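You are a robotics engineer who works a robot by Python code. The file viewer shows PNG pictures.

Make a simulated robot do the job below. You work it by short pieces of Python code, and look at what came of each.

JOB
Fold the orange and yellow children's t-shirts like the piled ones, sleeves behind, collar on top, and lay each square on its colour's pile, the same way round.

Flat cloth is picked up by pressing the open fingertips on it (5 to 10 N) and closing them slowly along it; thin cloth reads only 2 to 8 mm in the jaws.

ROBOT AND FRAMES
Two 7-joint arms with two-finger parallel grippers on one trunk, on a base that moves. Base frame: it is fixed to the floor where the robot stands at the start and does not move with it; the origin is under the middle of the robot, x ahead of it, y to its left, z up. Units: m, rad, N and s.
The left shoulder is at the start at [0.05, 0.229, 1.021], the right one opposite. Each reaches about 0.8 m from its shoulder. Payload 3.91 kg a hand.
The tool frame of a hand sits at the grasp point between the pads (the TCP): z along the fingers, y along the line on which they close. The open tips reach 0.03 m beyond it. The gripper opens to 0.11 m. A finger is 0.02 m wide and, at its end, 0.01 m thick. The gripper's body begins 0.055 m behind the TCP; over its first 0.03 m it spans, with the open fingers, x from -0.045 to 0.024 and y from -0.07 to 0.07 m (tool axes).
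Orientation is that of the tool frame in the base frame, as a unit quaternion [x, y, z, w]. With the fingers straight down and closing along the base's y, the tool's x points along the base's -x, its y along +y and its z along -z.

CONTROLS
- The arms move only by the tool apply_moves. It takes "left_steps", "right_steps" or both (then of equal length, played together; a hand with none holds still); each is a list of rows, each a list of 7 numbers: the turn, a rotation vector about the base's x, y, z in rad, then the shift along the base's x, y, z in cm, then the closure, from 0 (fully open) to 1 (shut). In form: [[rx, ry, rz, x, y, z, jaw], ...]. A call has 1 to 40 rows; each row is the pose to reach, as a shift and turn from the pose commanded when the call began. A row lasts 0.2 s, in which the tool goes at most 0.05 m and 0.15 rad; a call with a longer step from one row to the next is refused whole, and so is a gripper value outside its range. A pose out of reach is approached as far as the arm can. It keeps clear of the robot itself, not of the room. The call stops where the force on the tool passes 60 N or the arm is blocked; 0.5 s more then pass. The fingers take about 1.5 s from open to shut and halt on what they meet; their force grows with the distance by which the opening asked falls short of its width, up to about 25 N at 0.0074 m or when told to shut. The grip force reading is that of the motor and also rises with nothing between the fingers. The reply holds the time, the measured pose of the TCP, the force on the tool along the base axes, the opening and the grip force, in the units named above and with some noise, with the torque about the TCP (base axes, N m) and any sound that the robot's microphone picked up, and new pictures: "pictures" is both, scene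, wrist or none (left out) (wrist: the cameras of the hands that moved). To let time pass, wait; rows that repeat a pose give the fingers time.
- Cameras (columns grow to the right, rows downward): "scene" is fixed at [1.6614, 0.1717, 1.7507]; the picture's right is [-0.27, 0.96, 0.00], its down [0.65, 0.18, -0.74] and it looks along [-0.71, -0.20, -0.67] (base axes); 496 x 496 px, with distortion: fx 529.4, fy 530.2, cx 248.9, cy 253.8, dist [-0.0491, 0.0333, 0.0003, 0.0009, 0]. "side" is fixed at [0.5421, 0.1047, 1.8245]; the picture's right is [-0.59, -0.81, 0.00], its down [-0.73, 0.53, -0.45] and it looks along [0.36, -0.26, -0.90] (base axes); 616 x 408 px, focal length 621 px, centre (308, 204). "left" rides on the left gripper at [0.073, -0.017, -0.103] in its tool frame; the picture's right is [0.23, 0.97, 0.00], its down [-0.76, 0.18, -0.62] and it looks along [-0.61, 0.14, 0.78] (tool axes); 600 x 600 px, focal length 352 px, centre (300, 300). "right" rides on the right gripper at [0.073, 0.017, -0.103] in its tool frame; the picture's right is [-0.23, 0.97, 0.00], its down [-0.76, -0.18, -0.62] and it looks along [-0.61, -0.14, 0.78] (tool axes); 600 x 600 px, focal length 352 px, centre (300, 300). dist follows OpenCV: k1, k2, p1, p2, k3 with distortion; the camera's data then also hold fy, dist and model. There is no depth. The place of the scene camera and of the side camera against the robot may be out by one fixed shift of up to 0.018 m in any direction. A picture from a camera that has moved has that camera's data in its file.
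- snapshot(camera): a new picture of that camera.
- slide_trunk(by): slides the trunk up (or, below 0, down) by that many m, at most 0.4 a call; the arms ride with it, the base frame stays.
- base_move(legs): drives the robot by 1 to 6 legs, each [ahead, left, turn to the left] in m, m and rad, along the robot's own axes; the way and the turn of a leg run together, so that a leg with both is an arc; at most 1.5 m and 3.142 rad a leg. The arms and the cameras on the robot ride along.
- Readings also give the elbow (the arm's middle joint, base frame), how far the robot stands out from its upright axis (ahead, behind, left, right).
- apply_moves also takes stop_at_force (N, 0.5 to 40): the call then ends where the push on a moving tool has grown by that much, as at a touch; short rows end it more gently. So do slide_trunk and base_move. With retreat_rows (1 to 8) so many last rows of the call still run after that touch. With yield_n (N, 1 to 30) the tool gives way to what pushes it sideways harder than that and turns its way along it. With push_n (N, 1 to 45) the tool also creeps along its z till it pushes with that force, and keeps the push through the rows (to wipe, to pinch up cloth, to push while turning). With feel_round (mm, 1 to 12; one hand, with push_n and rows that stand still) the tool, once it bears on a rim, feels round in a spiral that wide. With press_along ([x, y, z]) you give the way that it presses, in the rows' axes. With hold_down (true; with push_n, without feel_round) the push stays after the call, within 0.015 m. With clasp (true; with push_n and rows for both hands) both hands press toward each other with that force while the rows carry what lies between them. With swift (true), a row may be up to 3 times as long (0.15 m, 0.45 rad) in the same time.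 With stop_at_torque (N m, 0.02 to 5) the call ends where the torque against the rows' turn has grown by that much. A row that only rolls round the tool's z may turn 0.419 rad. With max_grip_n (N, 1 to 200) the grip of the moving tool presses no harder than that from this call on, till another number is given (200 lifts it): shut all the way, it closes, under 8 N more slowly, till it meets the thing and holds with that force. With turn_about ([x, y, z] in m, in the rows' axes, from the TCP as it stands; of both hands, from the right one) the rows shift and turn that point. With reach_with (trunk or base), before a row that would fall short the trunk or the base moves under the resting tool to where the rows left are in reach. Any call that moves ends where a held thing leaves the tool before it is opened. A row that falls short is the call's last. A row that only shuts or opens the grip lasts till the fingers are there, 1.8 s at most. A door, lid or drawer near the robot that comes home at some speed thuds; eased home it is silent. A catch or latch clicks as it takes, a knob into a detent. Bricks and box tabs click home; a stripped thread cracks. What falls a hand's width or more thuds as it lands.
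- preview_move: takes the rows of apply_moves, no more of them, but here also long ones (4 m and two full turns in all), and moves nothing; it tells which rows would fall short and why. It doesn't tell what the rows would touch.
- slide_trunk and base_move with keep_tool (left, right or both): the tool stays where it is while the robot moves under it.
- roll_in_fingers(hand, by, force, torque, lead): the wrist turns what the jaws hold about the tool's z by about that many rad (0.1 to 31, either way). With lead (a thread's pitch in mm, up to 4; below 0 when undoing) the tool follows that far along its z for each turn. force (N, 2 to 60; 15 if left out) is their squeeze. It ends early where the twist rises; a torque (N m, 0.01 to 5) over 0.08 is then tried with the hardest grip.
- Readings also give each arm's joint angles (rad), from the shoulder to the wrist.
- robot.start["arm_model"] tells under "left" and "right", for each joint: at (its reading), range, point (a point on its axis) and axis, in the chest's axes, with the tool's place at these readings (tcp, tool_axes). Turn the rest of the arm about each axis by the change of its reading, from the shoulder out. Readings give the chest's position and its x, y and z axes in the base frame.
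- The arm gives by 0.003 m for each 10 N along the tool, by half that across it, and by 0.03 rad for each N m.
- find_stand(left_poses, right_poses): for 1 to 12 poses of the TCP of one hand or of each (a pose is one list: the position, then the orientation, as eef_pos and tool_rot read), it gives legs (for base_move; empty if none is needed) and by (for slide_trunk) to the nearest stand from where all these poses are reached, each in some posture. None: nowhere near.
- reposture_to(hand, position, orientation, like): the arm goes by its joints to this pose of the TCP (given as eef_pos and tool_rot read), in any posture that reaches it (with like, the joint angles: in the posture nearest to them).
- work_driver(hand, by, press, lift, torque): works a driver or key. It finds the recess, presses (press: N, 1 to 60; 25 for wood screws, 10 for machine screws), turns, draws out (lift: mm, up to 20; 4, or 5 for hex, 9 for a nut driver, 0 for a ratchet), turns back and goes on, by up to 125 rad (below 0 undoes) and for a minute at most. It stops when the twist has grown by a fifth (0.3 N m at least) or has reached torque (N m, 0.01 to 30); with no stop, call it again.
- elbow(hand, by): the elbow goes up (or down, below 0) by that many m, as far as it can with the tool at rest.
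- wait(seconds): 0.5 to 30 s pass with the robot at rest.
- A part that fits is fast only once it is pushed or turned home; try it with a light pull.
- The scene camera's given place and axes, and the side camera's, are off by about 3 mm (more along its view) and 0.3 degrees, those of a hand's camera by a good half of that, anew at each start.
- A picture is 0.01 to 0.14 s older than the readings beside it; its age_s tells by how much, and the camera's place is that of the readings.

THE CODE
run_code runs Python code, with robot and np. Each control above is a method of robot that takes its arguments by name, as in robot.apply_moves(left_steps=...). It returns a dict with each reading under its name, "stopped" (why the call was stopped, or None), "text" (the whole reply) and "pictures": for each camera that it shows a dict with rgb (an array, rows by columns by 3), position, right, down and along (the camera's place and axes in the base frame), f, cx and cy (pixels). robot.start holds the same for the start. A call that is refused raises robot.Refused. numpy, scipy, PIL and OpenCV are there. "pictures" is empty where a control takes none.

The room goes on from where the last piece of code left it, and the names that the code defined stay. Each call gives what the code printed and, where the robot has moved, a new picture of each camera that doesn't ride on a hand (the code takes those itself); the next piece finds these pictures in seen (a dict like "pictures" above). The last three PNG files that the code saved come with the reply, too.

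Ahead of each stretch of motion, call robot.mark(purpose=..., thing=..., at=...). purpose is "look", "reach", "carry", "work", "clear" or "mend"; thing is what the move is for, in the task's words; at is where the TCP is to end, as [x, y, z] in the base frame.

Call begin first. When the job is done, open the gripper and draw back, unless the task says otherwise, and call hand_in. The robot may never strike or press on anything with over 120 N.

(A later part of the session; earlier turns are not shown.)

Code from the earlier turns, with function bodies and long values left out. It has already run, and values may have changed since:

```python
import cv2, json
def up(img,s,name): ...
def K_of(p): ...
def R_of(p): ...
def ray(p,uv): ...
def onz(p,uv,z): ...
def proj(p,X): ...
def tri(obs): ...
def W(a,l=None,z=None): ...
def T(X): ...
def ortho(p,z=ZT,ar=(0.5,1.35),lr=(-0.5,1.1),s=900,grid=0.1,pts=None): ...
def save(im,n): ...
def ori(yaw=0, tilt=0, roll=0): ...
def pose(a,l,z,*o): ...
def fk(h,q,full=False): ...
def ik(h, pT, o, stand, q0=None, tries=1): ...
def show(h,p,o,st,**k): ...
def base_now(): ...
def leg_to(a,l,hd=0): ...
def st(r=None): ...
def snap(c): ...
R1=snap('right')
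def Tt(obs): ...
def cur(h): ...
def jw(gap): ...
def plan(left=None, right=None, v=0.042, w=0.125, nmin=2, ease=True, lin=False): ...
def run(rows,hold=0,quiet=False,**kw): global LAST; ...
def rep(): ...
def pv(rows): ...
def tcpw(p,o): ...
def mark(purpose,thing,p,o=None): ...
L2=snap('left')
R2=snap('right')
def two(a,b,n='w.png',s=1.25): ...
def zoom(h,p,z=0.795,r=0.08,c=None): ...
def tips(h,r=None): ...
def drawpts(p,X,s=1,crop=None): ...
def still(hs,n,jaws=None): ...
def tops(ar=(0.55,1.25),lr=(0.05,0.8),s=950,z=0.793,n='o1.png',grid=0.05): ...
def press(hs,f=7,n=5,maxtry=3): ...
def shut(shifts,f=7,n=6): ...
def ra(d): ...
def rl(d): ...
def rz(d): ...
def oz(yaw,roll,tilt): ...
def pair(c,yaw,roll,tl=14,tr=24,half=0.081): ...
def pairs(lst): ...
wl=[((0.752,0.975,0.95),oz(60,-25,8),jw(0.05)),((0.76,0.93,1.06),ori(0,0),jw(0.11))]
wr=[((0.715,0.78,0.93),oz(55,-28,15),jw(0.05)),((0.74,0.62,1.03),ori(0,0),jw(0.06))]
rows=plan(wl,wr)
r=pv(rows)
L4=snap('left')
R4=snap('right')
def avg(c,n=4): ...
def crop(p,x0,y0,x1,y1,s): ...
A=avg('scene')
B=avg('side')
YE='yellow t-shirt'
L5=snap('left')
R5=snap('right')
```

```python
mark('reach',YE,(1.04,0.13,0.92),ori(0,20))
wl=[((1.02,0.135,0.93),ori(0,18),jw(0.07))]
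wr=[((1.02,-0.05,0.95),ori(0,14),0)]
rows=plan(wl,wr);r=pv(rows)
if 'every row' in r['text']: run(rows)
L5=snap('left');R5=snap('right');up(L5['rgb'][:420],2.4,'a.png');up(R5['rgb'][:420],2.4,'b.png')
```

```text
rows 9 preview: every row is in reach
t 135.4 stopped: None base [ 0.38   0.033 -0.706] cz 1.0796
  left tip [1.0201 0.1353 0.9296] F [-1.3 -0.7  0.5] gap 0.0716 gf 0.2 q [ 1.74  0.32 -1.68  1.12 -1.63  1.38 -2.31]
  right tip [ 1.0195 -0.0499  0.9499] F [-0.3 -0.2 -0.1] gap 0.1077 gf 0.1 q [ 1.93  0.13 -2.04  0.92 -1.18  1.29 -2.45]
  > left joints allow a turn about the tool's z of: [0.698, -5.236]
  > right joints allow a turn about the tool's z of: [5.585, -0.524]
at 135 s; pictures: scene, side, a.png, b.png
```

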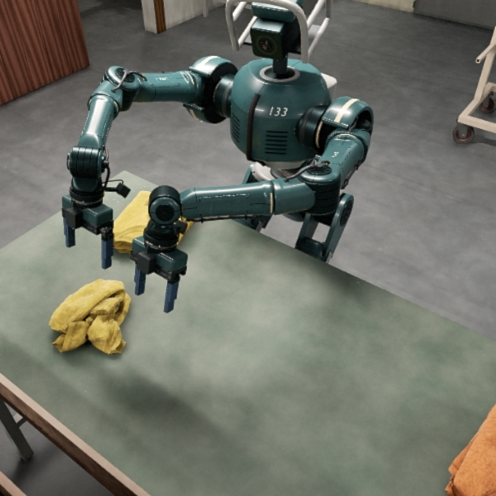

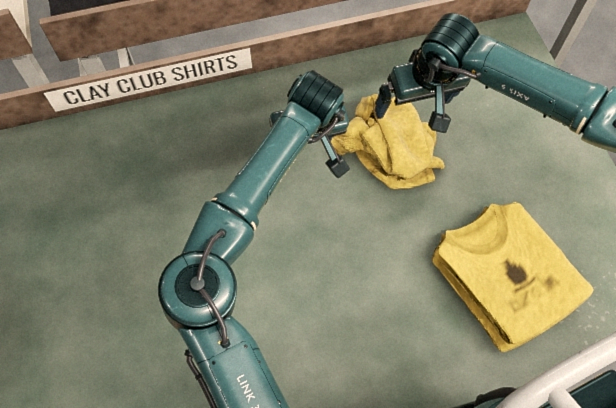

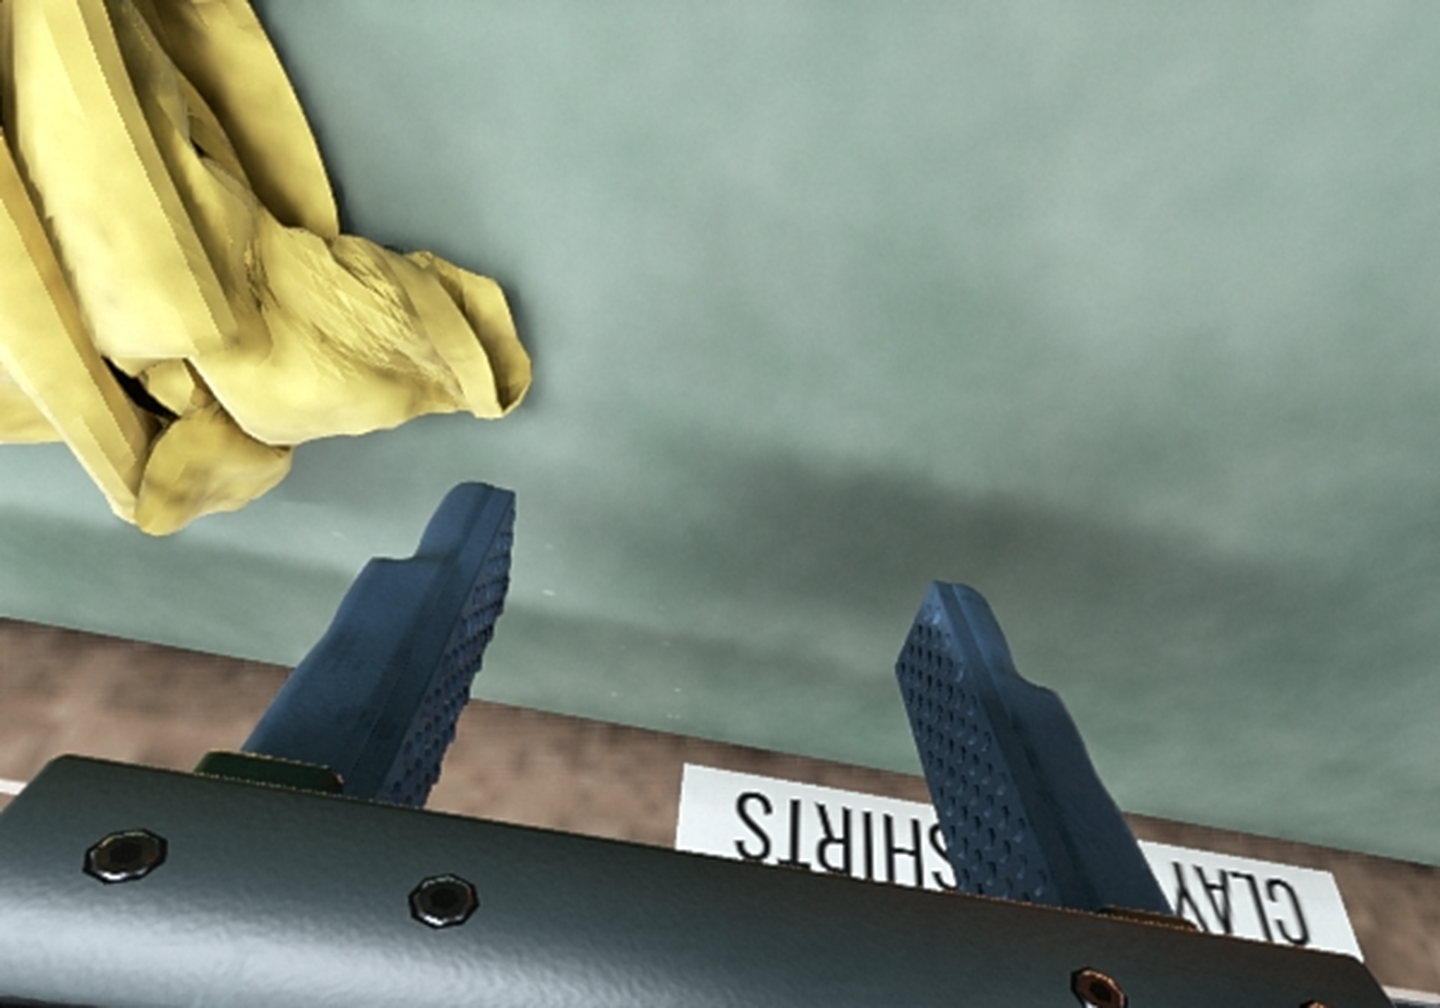

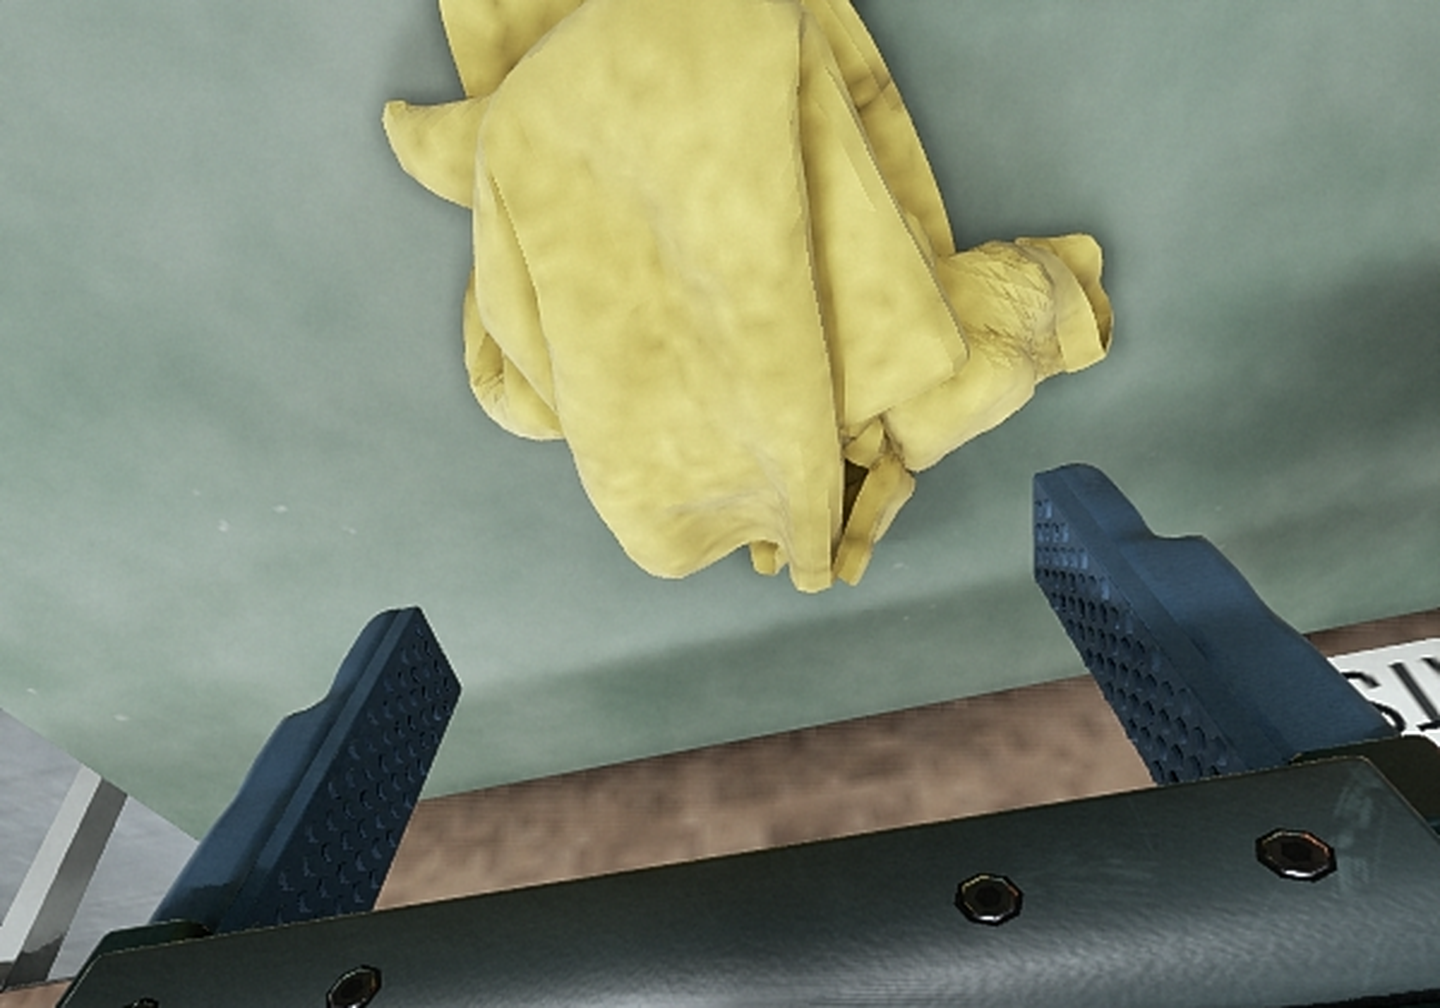

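```python
def enh(p,x0,y0,x1,y1,s,clip=4):
    im=crop(p,x0,y0,x1,y1,s);lab=cv2.cvtColor(im,cv2.COLOR_RGB2LAB)
    lab[...,0]=cv2.createCLAHE(clip,(6,6)).apply(lab[...,0]);return cv2.cvtColor(lab,cv2.COLOR_LAB2RGB)
R5a=avg('right');L5a=avg('left')
save(enh(R5a,150,0,480,260,4),'a.png');save(enh(L5a,0,0,240,240,4.5),'b.png');save(enh(A,35,265,145,365,9,3),'c.png')
print(Tt([(L5,(497/2.4,415/2.4)),(R5,(1075/2.4,370/2.4))]))
print(Tt([(L5,(495/2.4,280/2.4)),(R5,(1098/2.4,238/2.4))]))
print(Tt([(L5,(530/2.4,375/2.4)),(R5,(1112/2.4,325/2.4))]))
print(Tt([(L5,(420/2.4,253/2.4)),(R5,(1017/2.4,240/2.4))]))
print('far',Tt([(A,(35+240/9,265+785/9)),(R5,(850/2.4,583/2.4))]),Tt([(A,(35+160/9,265+710/9)),(R5,(765/2.4,572/2.4))]),Tt([(A,(35+255/9,265+570/9)),(R5,(812/2.4,590/2.4))]))
```

```text
(array([1.1   , 0.068 , 0.7984]), [array([-0.2, -4.1]), array([1.1, 3.6])])
(array([1.0531, 0.0681, 0.8021]), [array([-0.1, -2.5]), array([0.4, 2.2])])
(array([1.0852, 0.0781, 0.7971]), [array([-0. , -1.7]), array([0.4, 1.5])])
(array([1.0518, 0.0461, 0.7973]), [array([-0.5, -5.3]), array([1.1, 4.5])])
far (array([ 1.1637, -0.0189,  0.809 ]), [array([-0.1, -0. ]), array([ 0.1, -0.1])]) (array([ 1.1571, -0.0548,  0.8027]), [array([1.4, 0.5]), array([-2.1,  2.6])]) (array([ 1.1306, -0.0362,  0.8449]), [array([1. , 0.4]), array([-1.7,  2.2])])
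at 135 s; pictures: a.png, b.png, c.png
```

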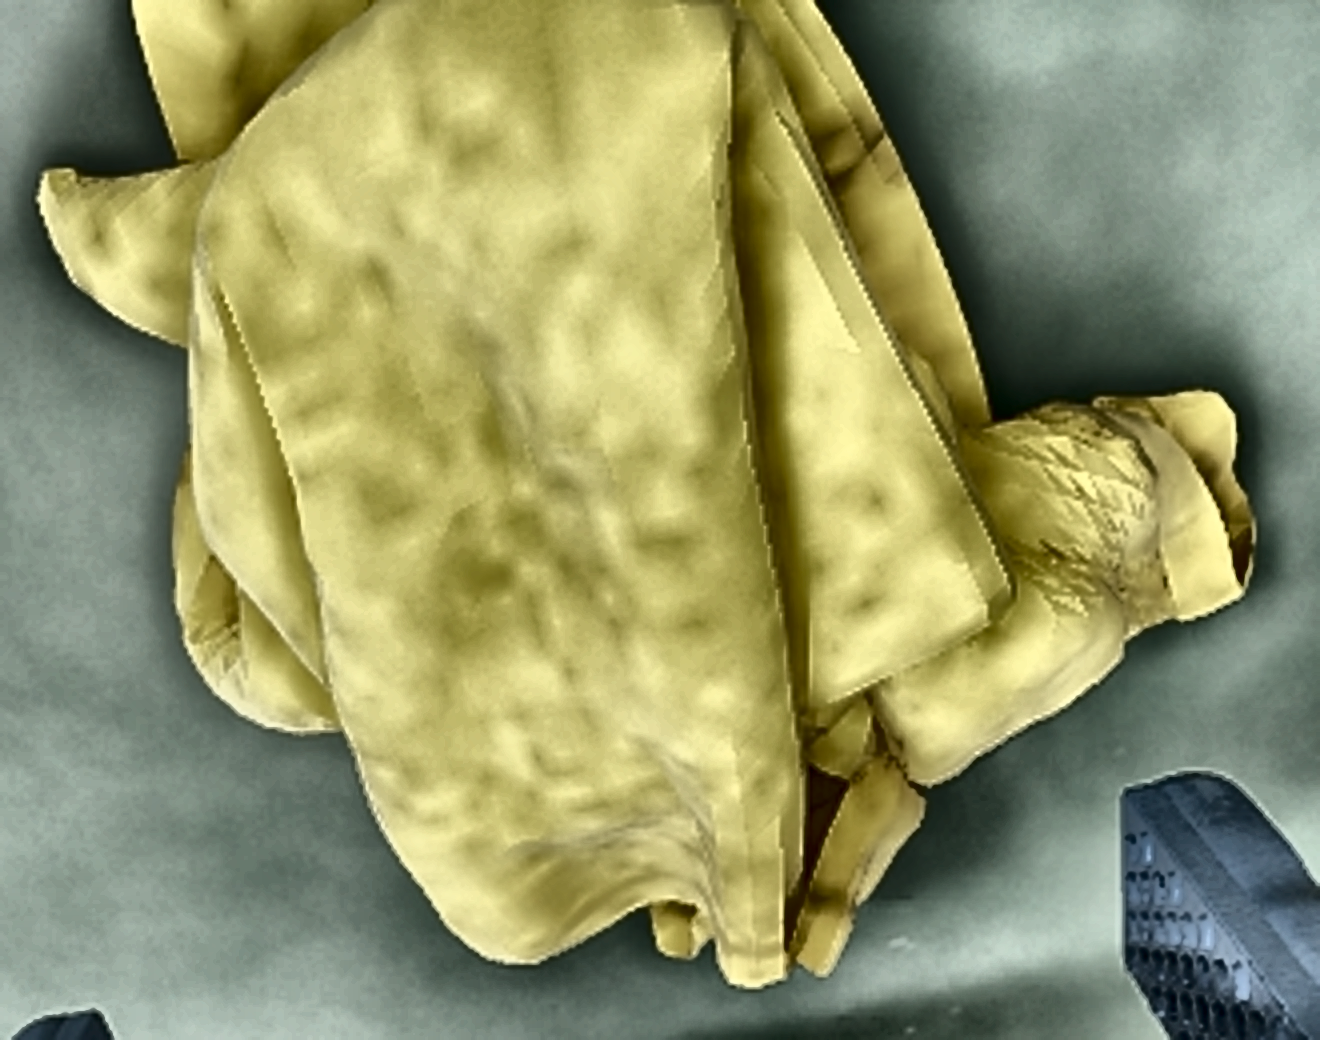

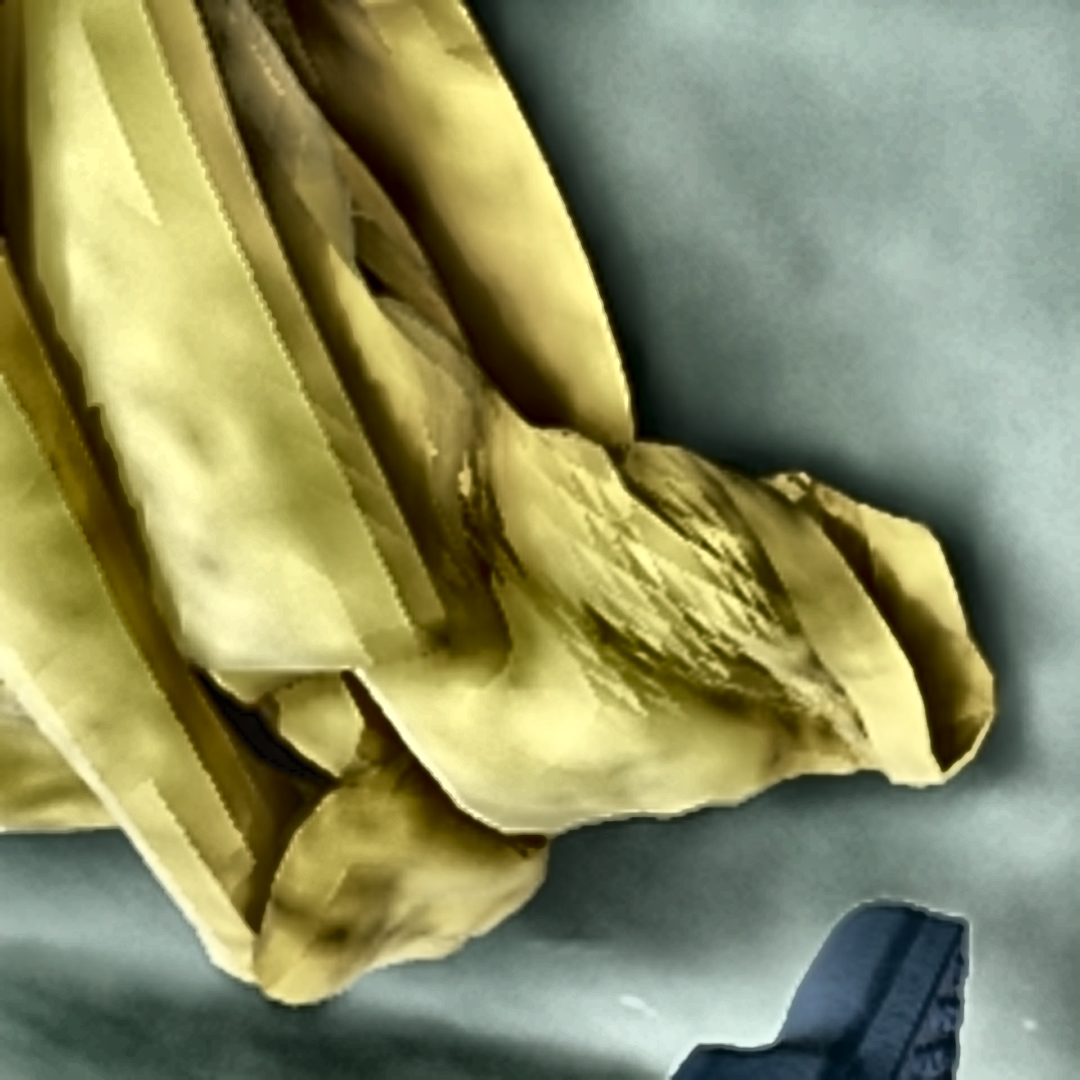

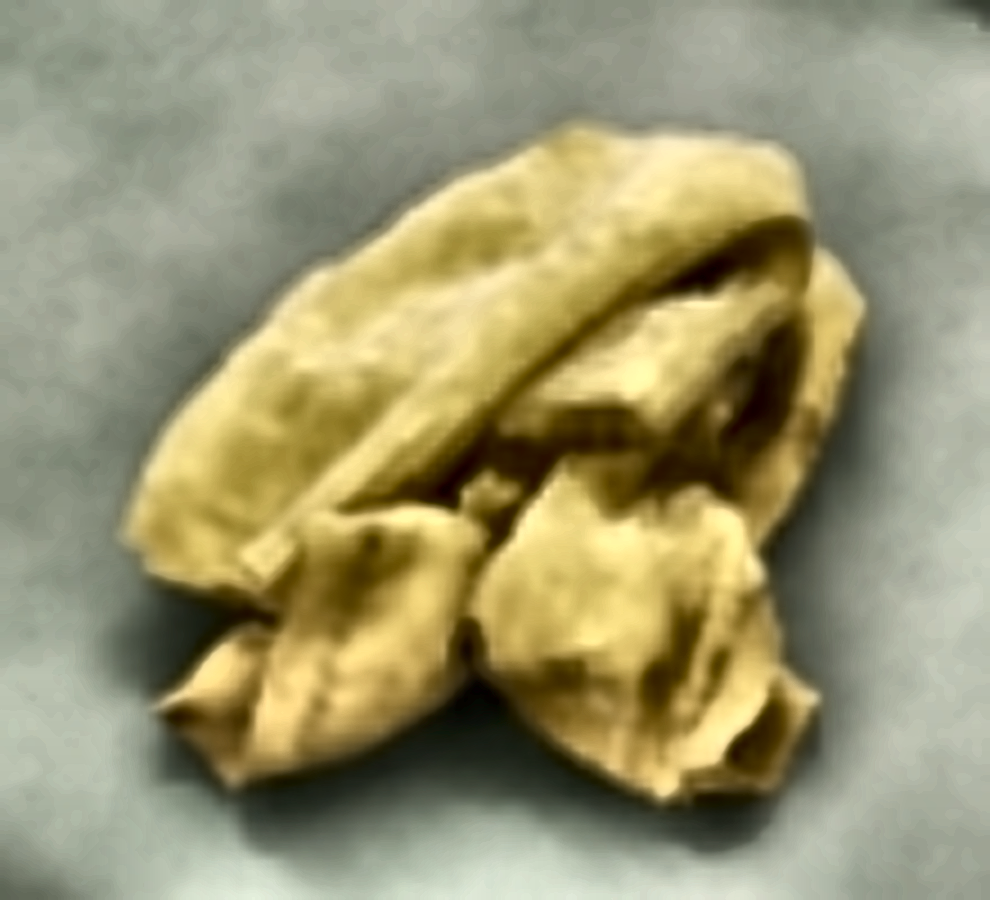

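```python
oL=ra(-8)*ori(0,27)
mark('reach',YE,(1.085,0.063,0.79),oL)
wl=[((1.07,0.085,0.87),ra(-5)*ori(0,24),jw(0.05)),((1.086,0.066,0.83),oL,None)]
wr=[((0.95,-0.12,0.99),ori(0,18),None),((0.90,-0.17,1.02),ori(0,20),None)]
rows=plan(wl,wr);r=pv(rows)
if 'every row' in r['text']: run(rows)
L6=snap('left');up(L6['rgb'][:420],1.6,'a.png');save(zoom('left',L6,0.795,0.08),'z.png')
print(Tt([(L5,(497/2.4,415/2.4)),(L6,(0,0))])[0]*0)
```

```text
rows 6 preview: every row is in reach
t 137.0 stopped: None base [ 0.38   0.033 -0.706] cz 1.0803
  left tip [1.0859 0.066  0.8301] F [-1.4 -0.9  0.6] gap 0.051 gf 0.1 q [ 1.52  0.09 -1.69  0.76 -1.75  1.   -2.34]
  right tip [ 0.8995 -0.1697  1.0207] F [-0.  -0.2  0. ] gap 0.1077 gf 0.1 q [ 2.33  0.7  -2.11  1.74 -1.3   1.26 -2.24]
  > left joints allow a turn about the tool's z of: [0.524, -5.411]
  > right joints allow a turn about the tool's z of: [5.411, -0.698]
[0. 0. 0.]
at 137 s; pictures: scene, side, a.png, z.png
```

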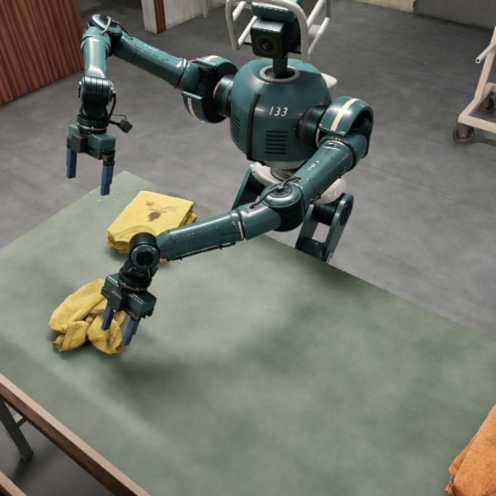

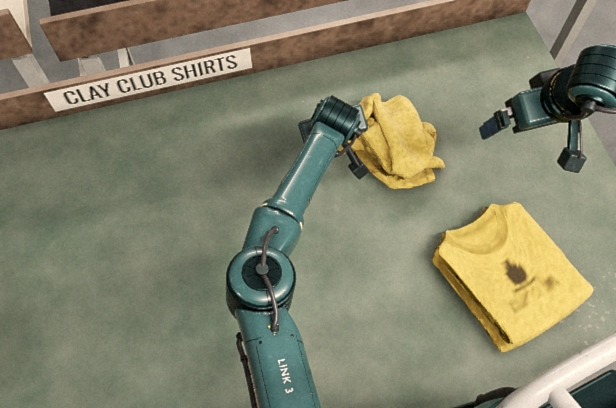

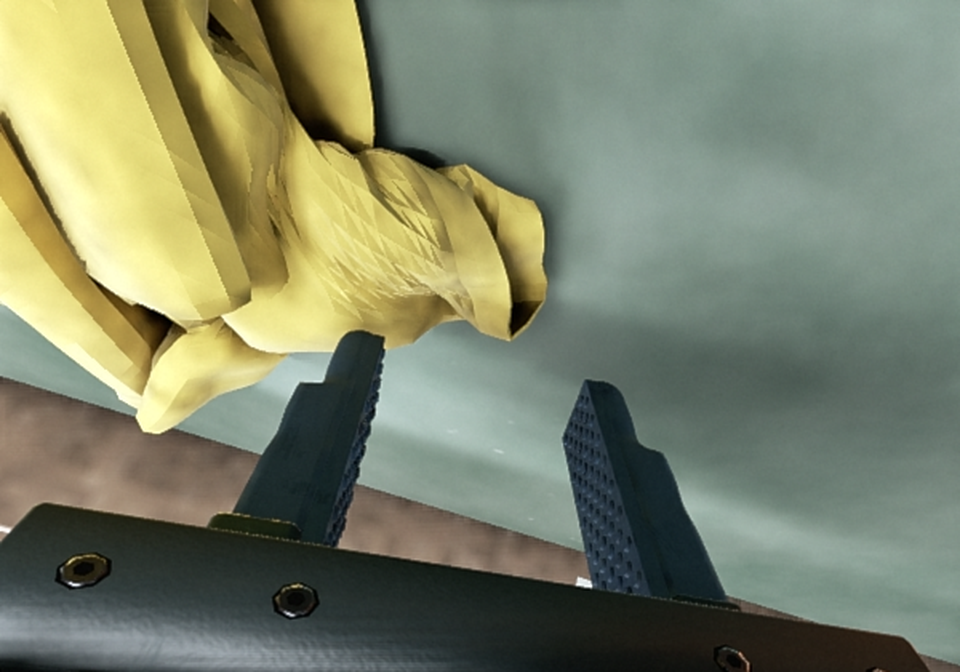

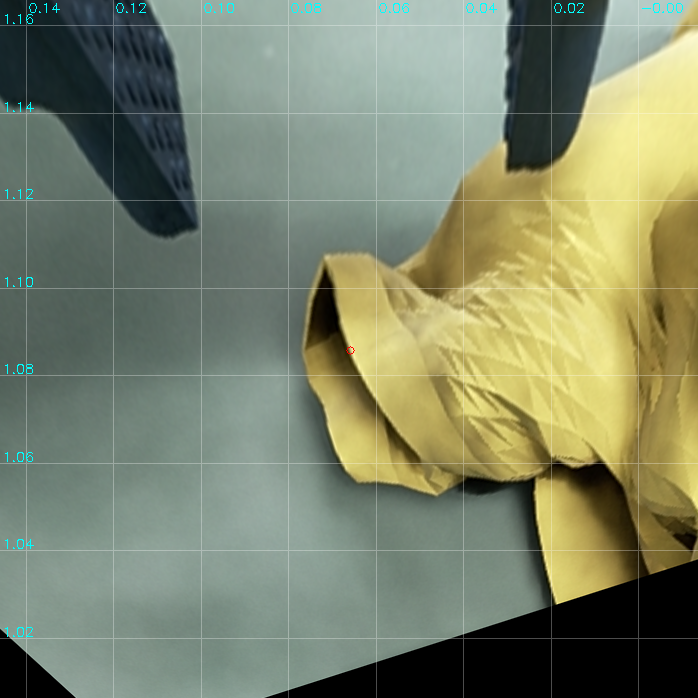

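```python
run(plan(left=[((1.087,0.059,0.796),oL,None)],v=0.022),quiet=True)
ok=press(['left'],f=6);rep()
if ok: shut({'left':(0,-0.010,0)},f=6,n=7)
L6=snap('left');up(L6['rgb'][:420],1.6,'a.png')
```

```text
t 141.0 stopped: None base [ 0.38   0.033 -0.706] cz 1.0804
  left tip [1.0874 0.0587 0.7897] F [-2.2 -0.7  6.2] gap 0.051 gf 0.0 q [ 1.44  0.03 -1.71  0.66 -1.76  0.94 -2.37]
  right tip [ 0.8994 -0.1696  1.0207] F [-0.1 -0.3 -0.1] gap 0.1077 gf 0.1 q [ 2.33  0.7  -2.11  1.74 -1.3   1.26 -2.24]
  > left_mean force: [-1.97, -0.23, 3.67]
  > right_mean force: [-0.09, -0.16, -0.09]
  > left joints allow a turn about the tool's z of: [0.524, -5.411]
t 143.4 stopped: None base [ 0.38   0.033 -0.706] cz 1.0803
  left tip [1.0874 0.0482 0.7889] F [-1.3 -0.3  5.4] gap 0.0073 gf 3.6 q [ 1.44 -0.01 -1.7   0.61 -1.75  0.94 -2.39]
  right tip [ 0.8995 -0.1696  1.0206] F [-0.  -0.2 -0.2] gap 0.1077 gf 0.1 q [ 2.33  0.7  -2.11  1.74 -1.3   1.26 -2.24]
  > left_mean force: [-1.41, 0.43, 6.03]
  > right_mean force: [-0.14, -0.19, -0.2]
  > left joints allow a turn about the tool's z of: [0.524, -5.411]
at 143 s; pictures: scene, side, a.png
```

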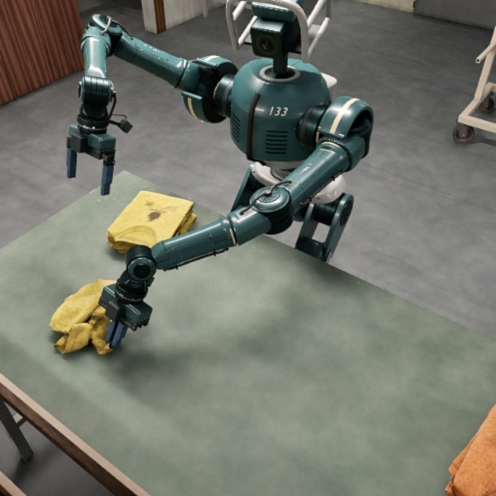

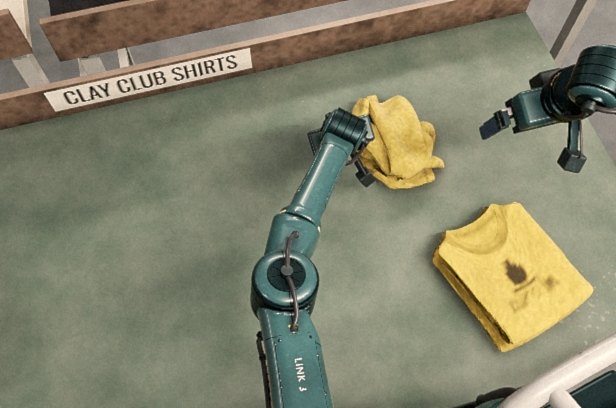

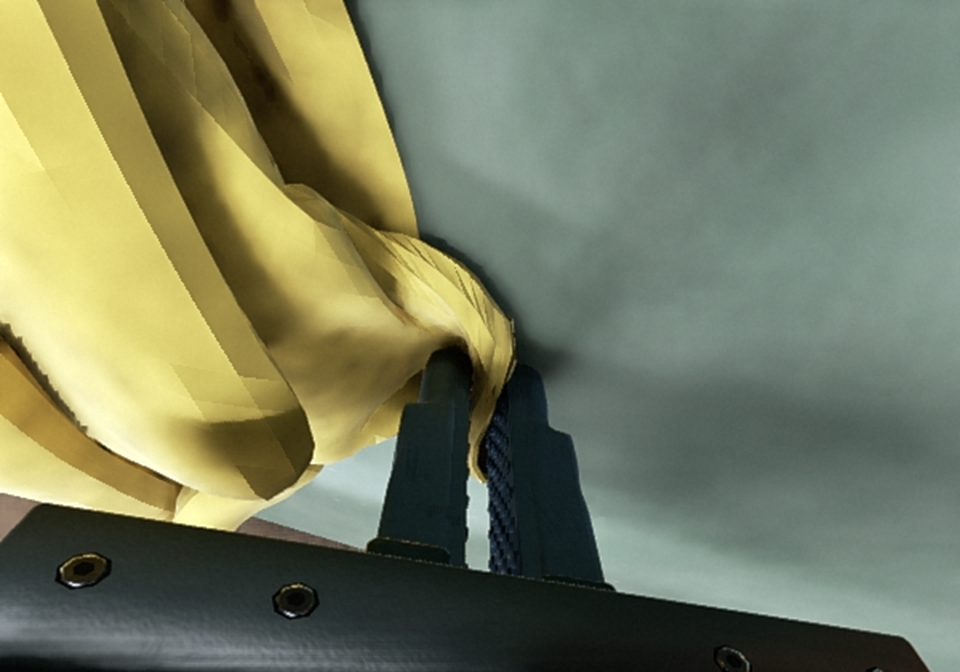

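```python
mark('work',YE,(0.93,0.20,1.40),ori(0,55))
wl=[((1.075,0.055,0.90),ra(-6)*ori(0,30),1),((1.02,0.10,1.08),ori(0,42),1),((0.93,0.20,1.25),ori(0,55),1)]
rows=plan(wl,None,v=0.035);r=pv(rows)
if 'every row' in r['text']:
    run(rows)
    LAST=robot.slide_trunk(by=0.15);rep()
A=avg('scene',3);B=avg('side',3);R6=snap('right');L6=snap('left')
save(crop(A,60,40,300,400,3),'a.png');two(L6,R6)
```

```text
rows 17 preview: every row is in reach
t 147.2 stopped: None base [ 0.38   0.033 -0.706] cz 1.0803
  left tip [0.9296 0.201  1.2472] F [-1.8 -1.1  1.1] gap 0.004 gf 24.7 q [ 2.28  0.69 -1.52  1.69 -1.78  1.5  -2.13]
  right tip [ 0.9    -0.1695  1.0204] F [-0.1 -0.3 -0.2] gap 0.1077 gf 0.1 q [ 2.33  0.7  -2.11  1.74 -1.3   1.26 -2.24]
  > left joints allow a turn about the tool's z of: [0.873, -5.411]
t 149.8 stopped: None base [ 0.38   0.033 -0.706] cz 1.2291
  left tip [0.9307 0.2002 1.3958] F [-1.3 -1.1  1.1] gap 0.004 gf 24.8 q [ 2.29  0.69 -1.54  1.68 -1.77  1.48 -2.13]
  right tip [ 0.9005 -0.17    1.1692] F [-0.2 -0.2 -0.2] gap 0.1077 gf 0.2 q [ 2.33  0.69 -2.12  1.74 -1.3   1.26 -2.24]
at 150 s; pictures: scene, side, a.png, w.png
```

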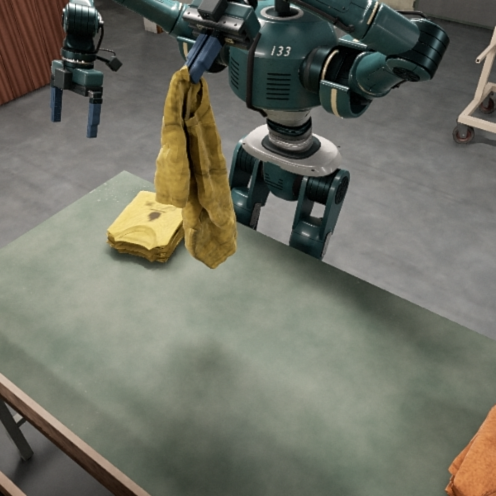

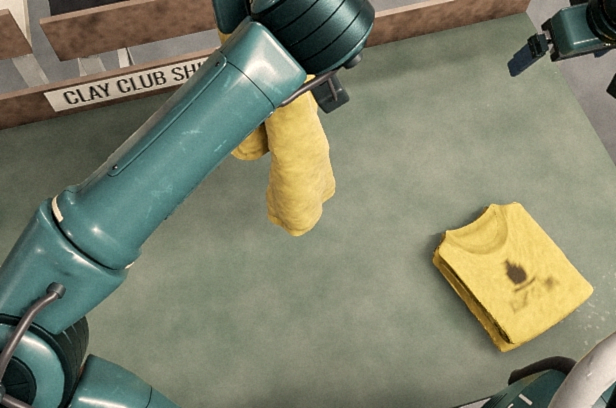

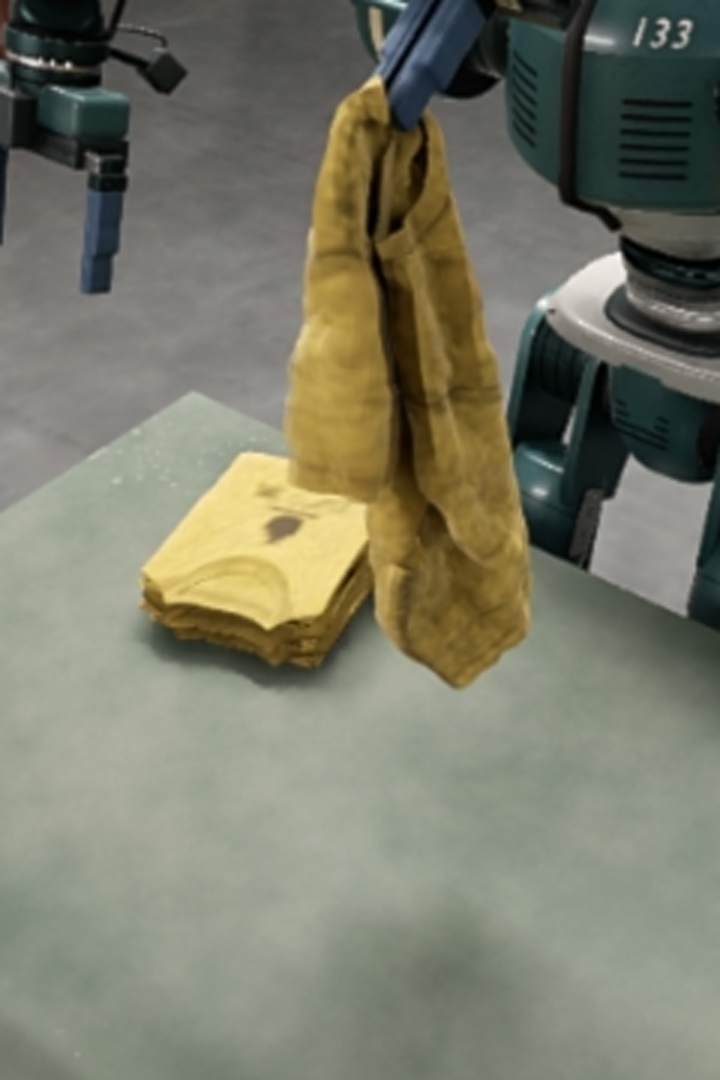

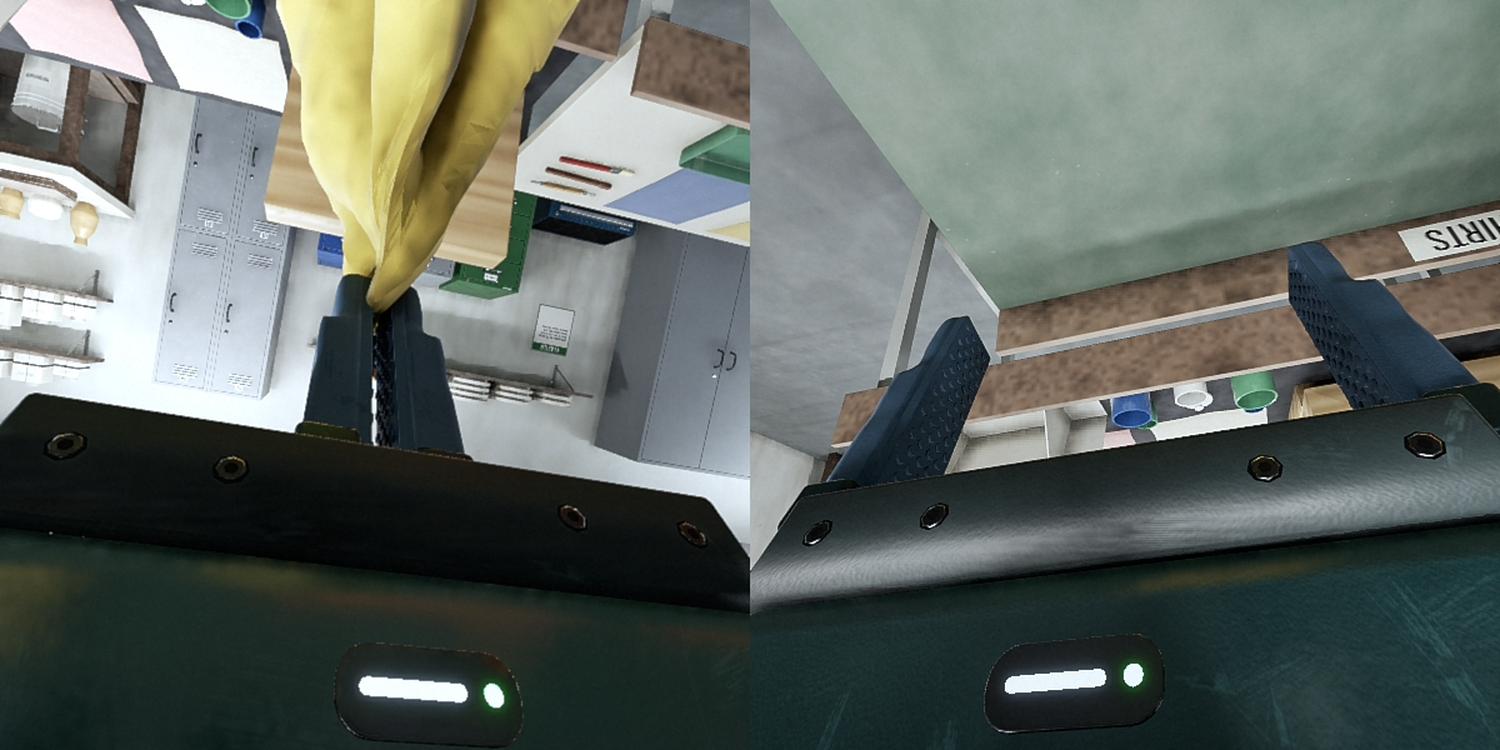

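```python
A=avg('scene',6)
save(np.hstack([crop(A,145,55,250,275,5),enh(A,145,55,250,275,5,3)]),'a.png')
save(np.hstack([crop(B,210,20,360,245,4),enh(B,210,20,360,245,4,3)]),'b.png')
print('bottom',Tt([(A,(213,269)),(B,(297,236))]))
print('cuff2?',Tt([(A,(222,227)),(B,(248,160))]))
def ona(p,uv,a):
    v=T(ray(p,uv));o=T(p['position']);r=o+v*((a-o[0])/v[:,0])[:,None];return np.round(r,3)
print(ona(A,[(194,80),(157,200),(186,206),(163,126),(187,122),(213,173),(222,227),(213,269)],0.95))
```

```text
bottom (array([0.8561, 0.1857, 0.9336]), [array([5.1, 1.6]), array([ 5.4, -5.3])])
cuff2? (array([0.8998, 0.2438, 1.1135]), [array([2.2, 0.8]), array([ 2.4, -2.3])])
[[0.95  0.239 1.423]
 [0.95  0.125 1.157]
 [0.95  0.198 1.176]
 [0.95  0.164 1.324]
 [0.95  0.218 1.349]
 [0.95  0.266 1.272]
 [0.95  0.28  1.166]
 [0.95  0.253 1.05 ]]
at 150 s; pictures: a.png, b.png
```

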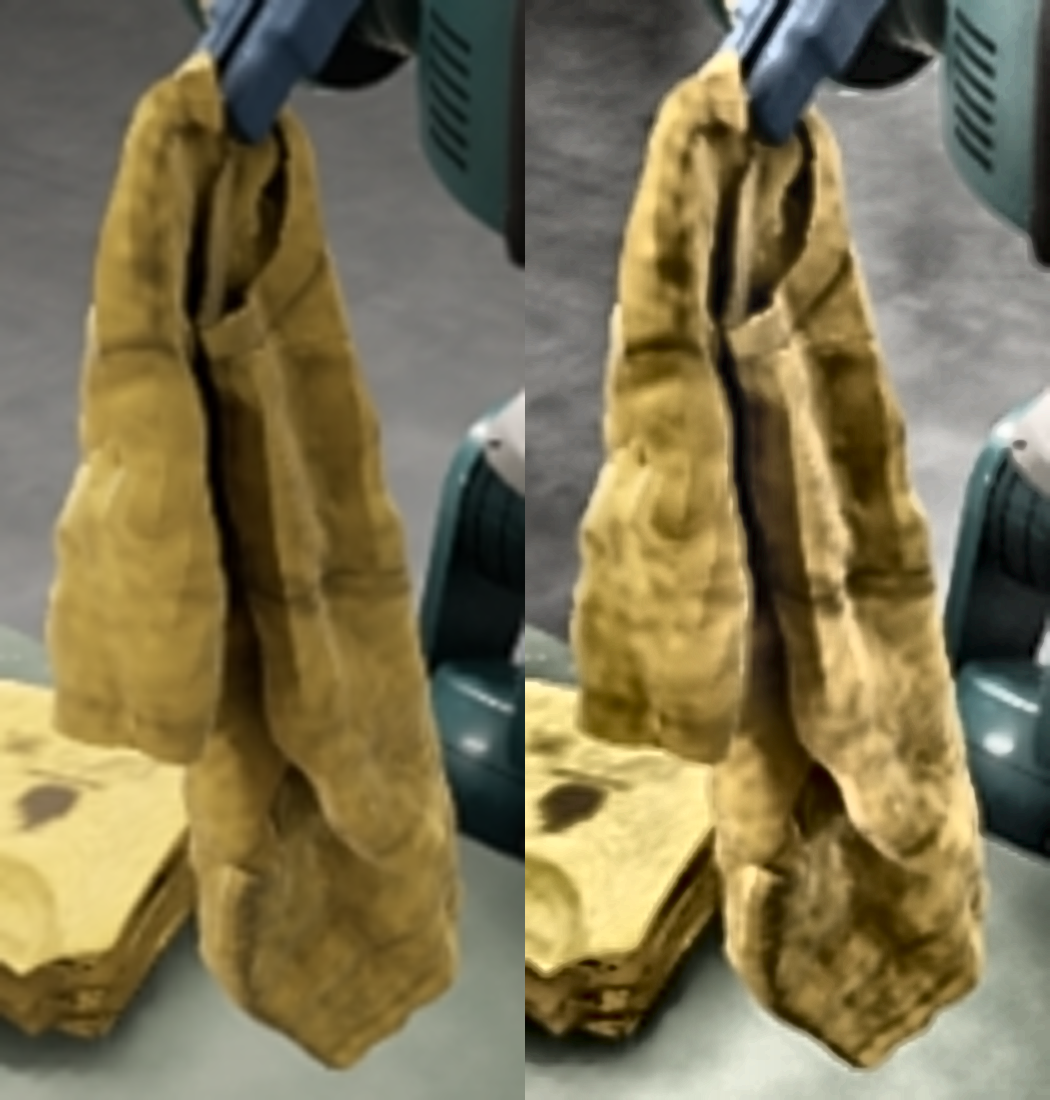

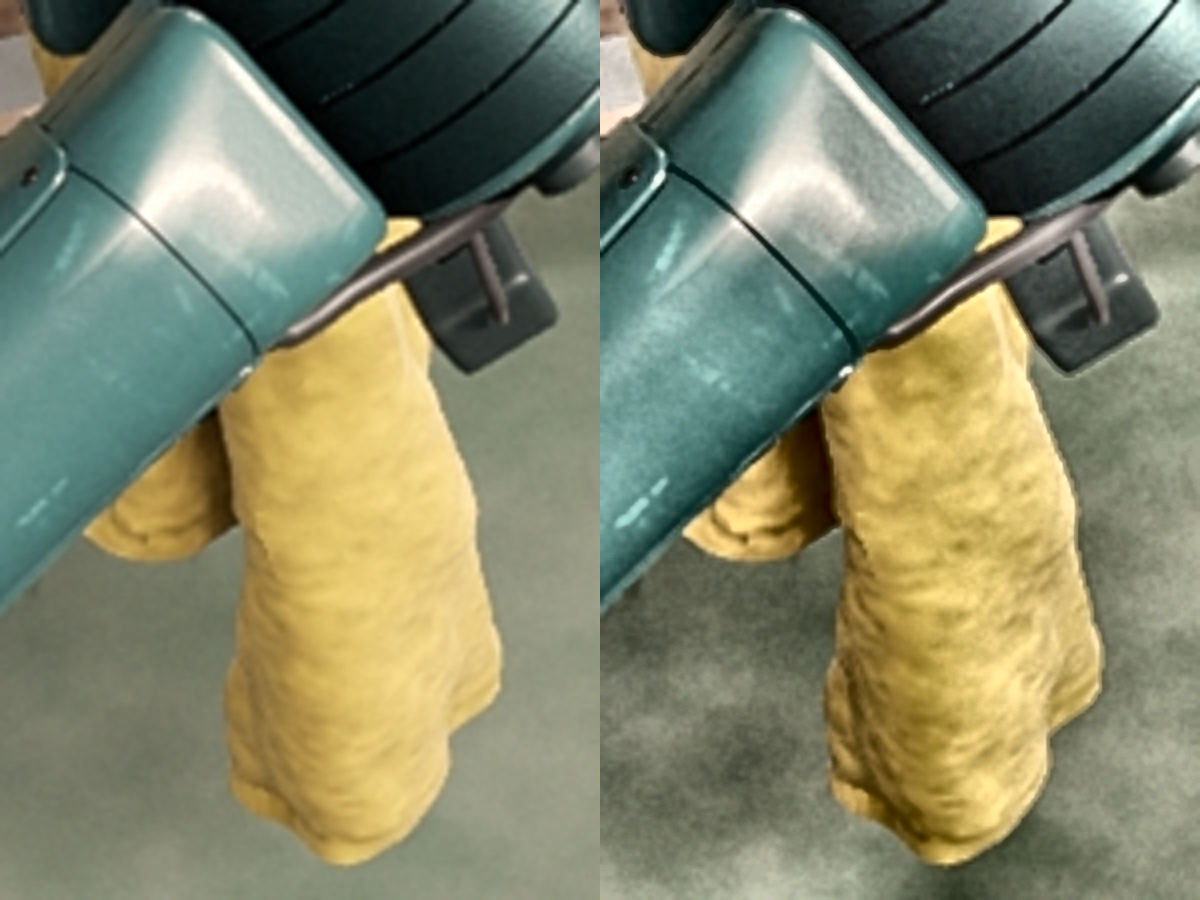

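```python
def lean(yaw,ln,az=0): return rz(az)*rl(-ln)*rz(-az)*ori(yaw,0)
def point(az,down=0,camup=True):
    return rz(az+180)*ori(0,-90+down) if camup else rz(az)*ori(0,90-down)
for az in [40,50]:
    u=np.array([np.cos(np.radians(az)),np.sin(np.radians(az)),0]);G=np.array([0.96,0.25,1.31])
    yl=az+180-44
    wl=[((0.94,0.22,1.37),lean(60,42),1),((0.95,0.235,1.34),lean(125,30),1),(G,lean(yl,20),1)]
    rdy=G-0.18*u+[0,0,-0.07]
    wr=[((0.88,-0.12,1.19),lean(-50,30,20),jw(0.09)),((0.85,-0.02,1.22),lean(-100,52,30),jw(0.08)),(rdy,point(az,15),jw(0.07))]
    rows=plan(wl,wr);print(az,end=' ');pv(rows)
    pv(plan(wl+[(G,None,1)],wr+[(G-0.01*u+[0,0,-0.09],point(az,10),None)]))
```

```text
40 rows 27 preview: every row is in reach
rows 31 preview: every row is in reach
50 rows 28 preview: left hand would fall short: row 27, 28 (row 27: joint 7 at its end (1 is at the shoulder); short by 0.001 m and 2.391 rad; another posture of the arm reaches the last pose; with reach_with the robot looks for a place from which the rows are in reach)
rows 32 preview: left hand would fall short: row 27, 28, 29, 30, 31, 32 (row 27: joint 7 at its end (1 is at the shoulder); short by 0.002 m and 2.356 rad; another posture of the arm reaches the last pose; with reach_with the robot looks for a place from which the rows are in reach)
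at 150 s; pictures: scene, side
```

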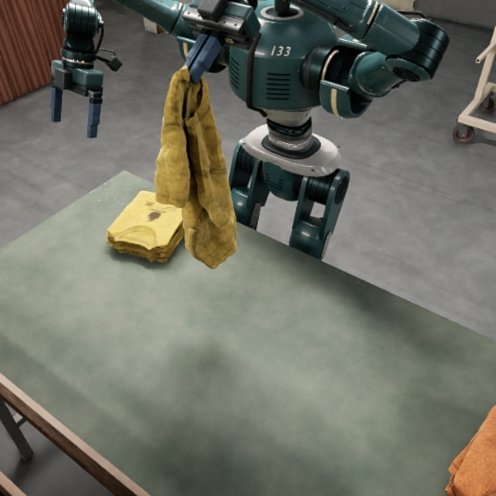

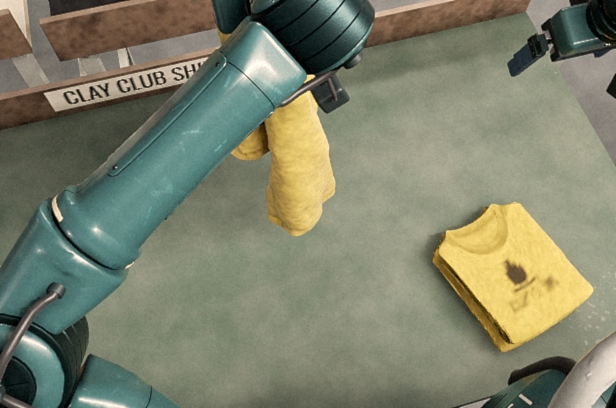

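```python
_plan=plan
def plan(*a,**k):
    out=_plan(*a,**k)
    for key,rr in out.items():
        prev=np.zeros(3)
        for r_ in rr:
            v=np.array(r_[:3]);n=np.linalg.norm(v)
            if n>1e-6:
                alt=v*(1-2*np.pi/n)
                if np.linalg.norm(alt-prev)<np.linalg.norm(v-prev): v=alt
            r_[:3]=[float(x) for x in v];prev=v
    return out
az=40;u=np.array([np.cos(np.radians(az)),np.sin(np.radians(az)),0]);yl=az+180-44
wl=[((0.94,0.22,1.37),lean(60,42),1),((0.95,0.235,1.34),lean(125,30),1),(G,lean(yl,20),1)]
rdy=G-0.18*u+[0,0,-0.07]
wr=[((0.88,-0.12,1.19),lean(-50,30,20),jw(0.09)),((0.85,-0.02,1.22),lean(-100,52,30),jw(0.08)),(rdy,point(az,15),jw(0.07))]
mark('reach',YE,rdy,point(az,15))
run(plan(wl,wr),hold=2)
A=avg('scene',4);B=avg('side',2);R6=avg('right',2);L6=snap('left')
save(np.hstack([crop(A,150,70,290,330,4),enh(A,150,70,290,330,4,3)]),'a.png');up(R6['rgb'][:420],2.3,'b.png')
```

```text
t 156.3 stopped: None base [ 0.38   0.033 -0.706] cz 1.2295
  left tip [0.9592 0.2497 1.3113] F [-1.3 -1.  -0.1] gap 0.0038 gf 25.6 q [ 2.12  0.55 -1.54  1.14 -1.47  1.77  0.55]
  right tip [0.8218 0.1345 1.2408] F [-0.6 -0.6 -0.9] gap 0.0712 gf 0.1 q [ 2.04  0.38 -1.72  2.22 -2.6   1.01  1.68]
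  > left_mean force: [-1.4, -0.3, -0.13]
  > right_mean force: [-0.76, -0.27, -0.77]
  > left joints allow a turn about the tool's z of: [3.491, -2.443]
  > right joints allow a turn about the tool's z of: [2.443, -5.585]
at 158 s; pictures: scene, side, a.png, b.png
```

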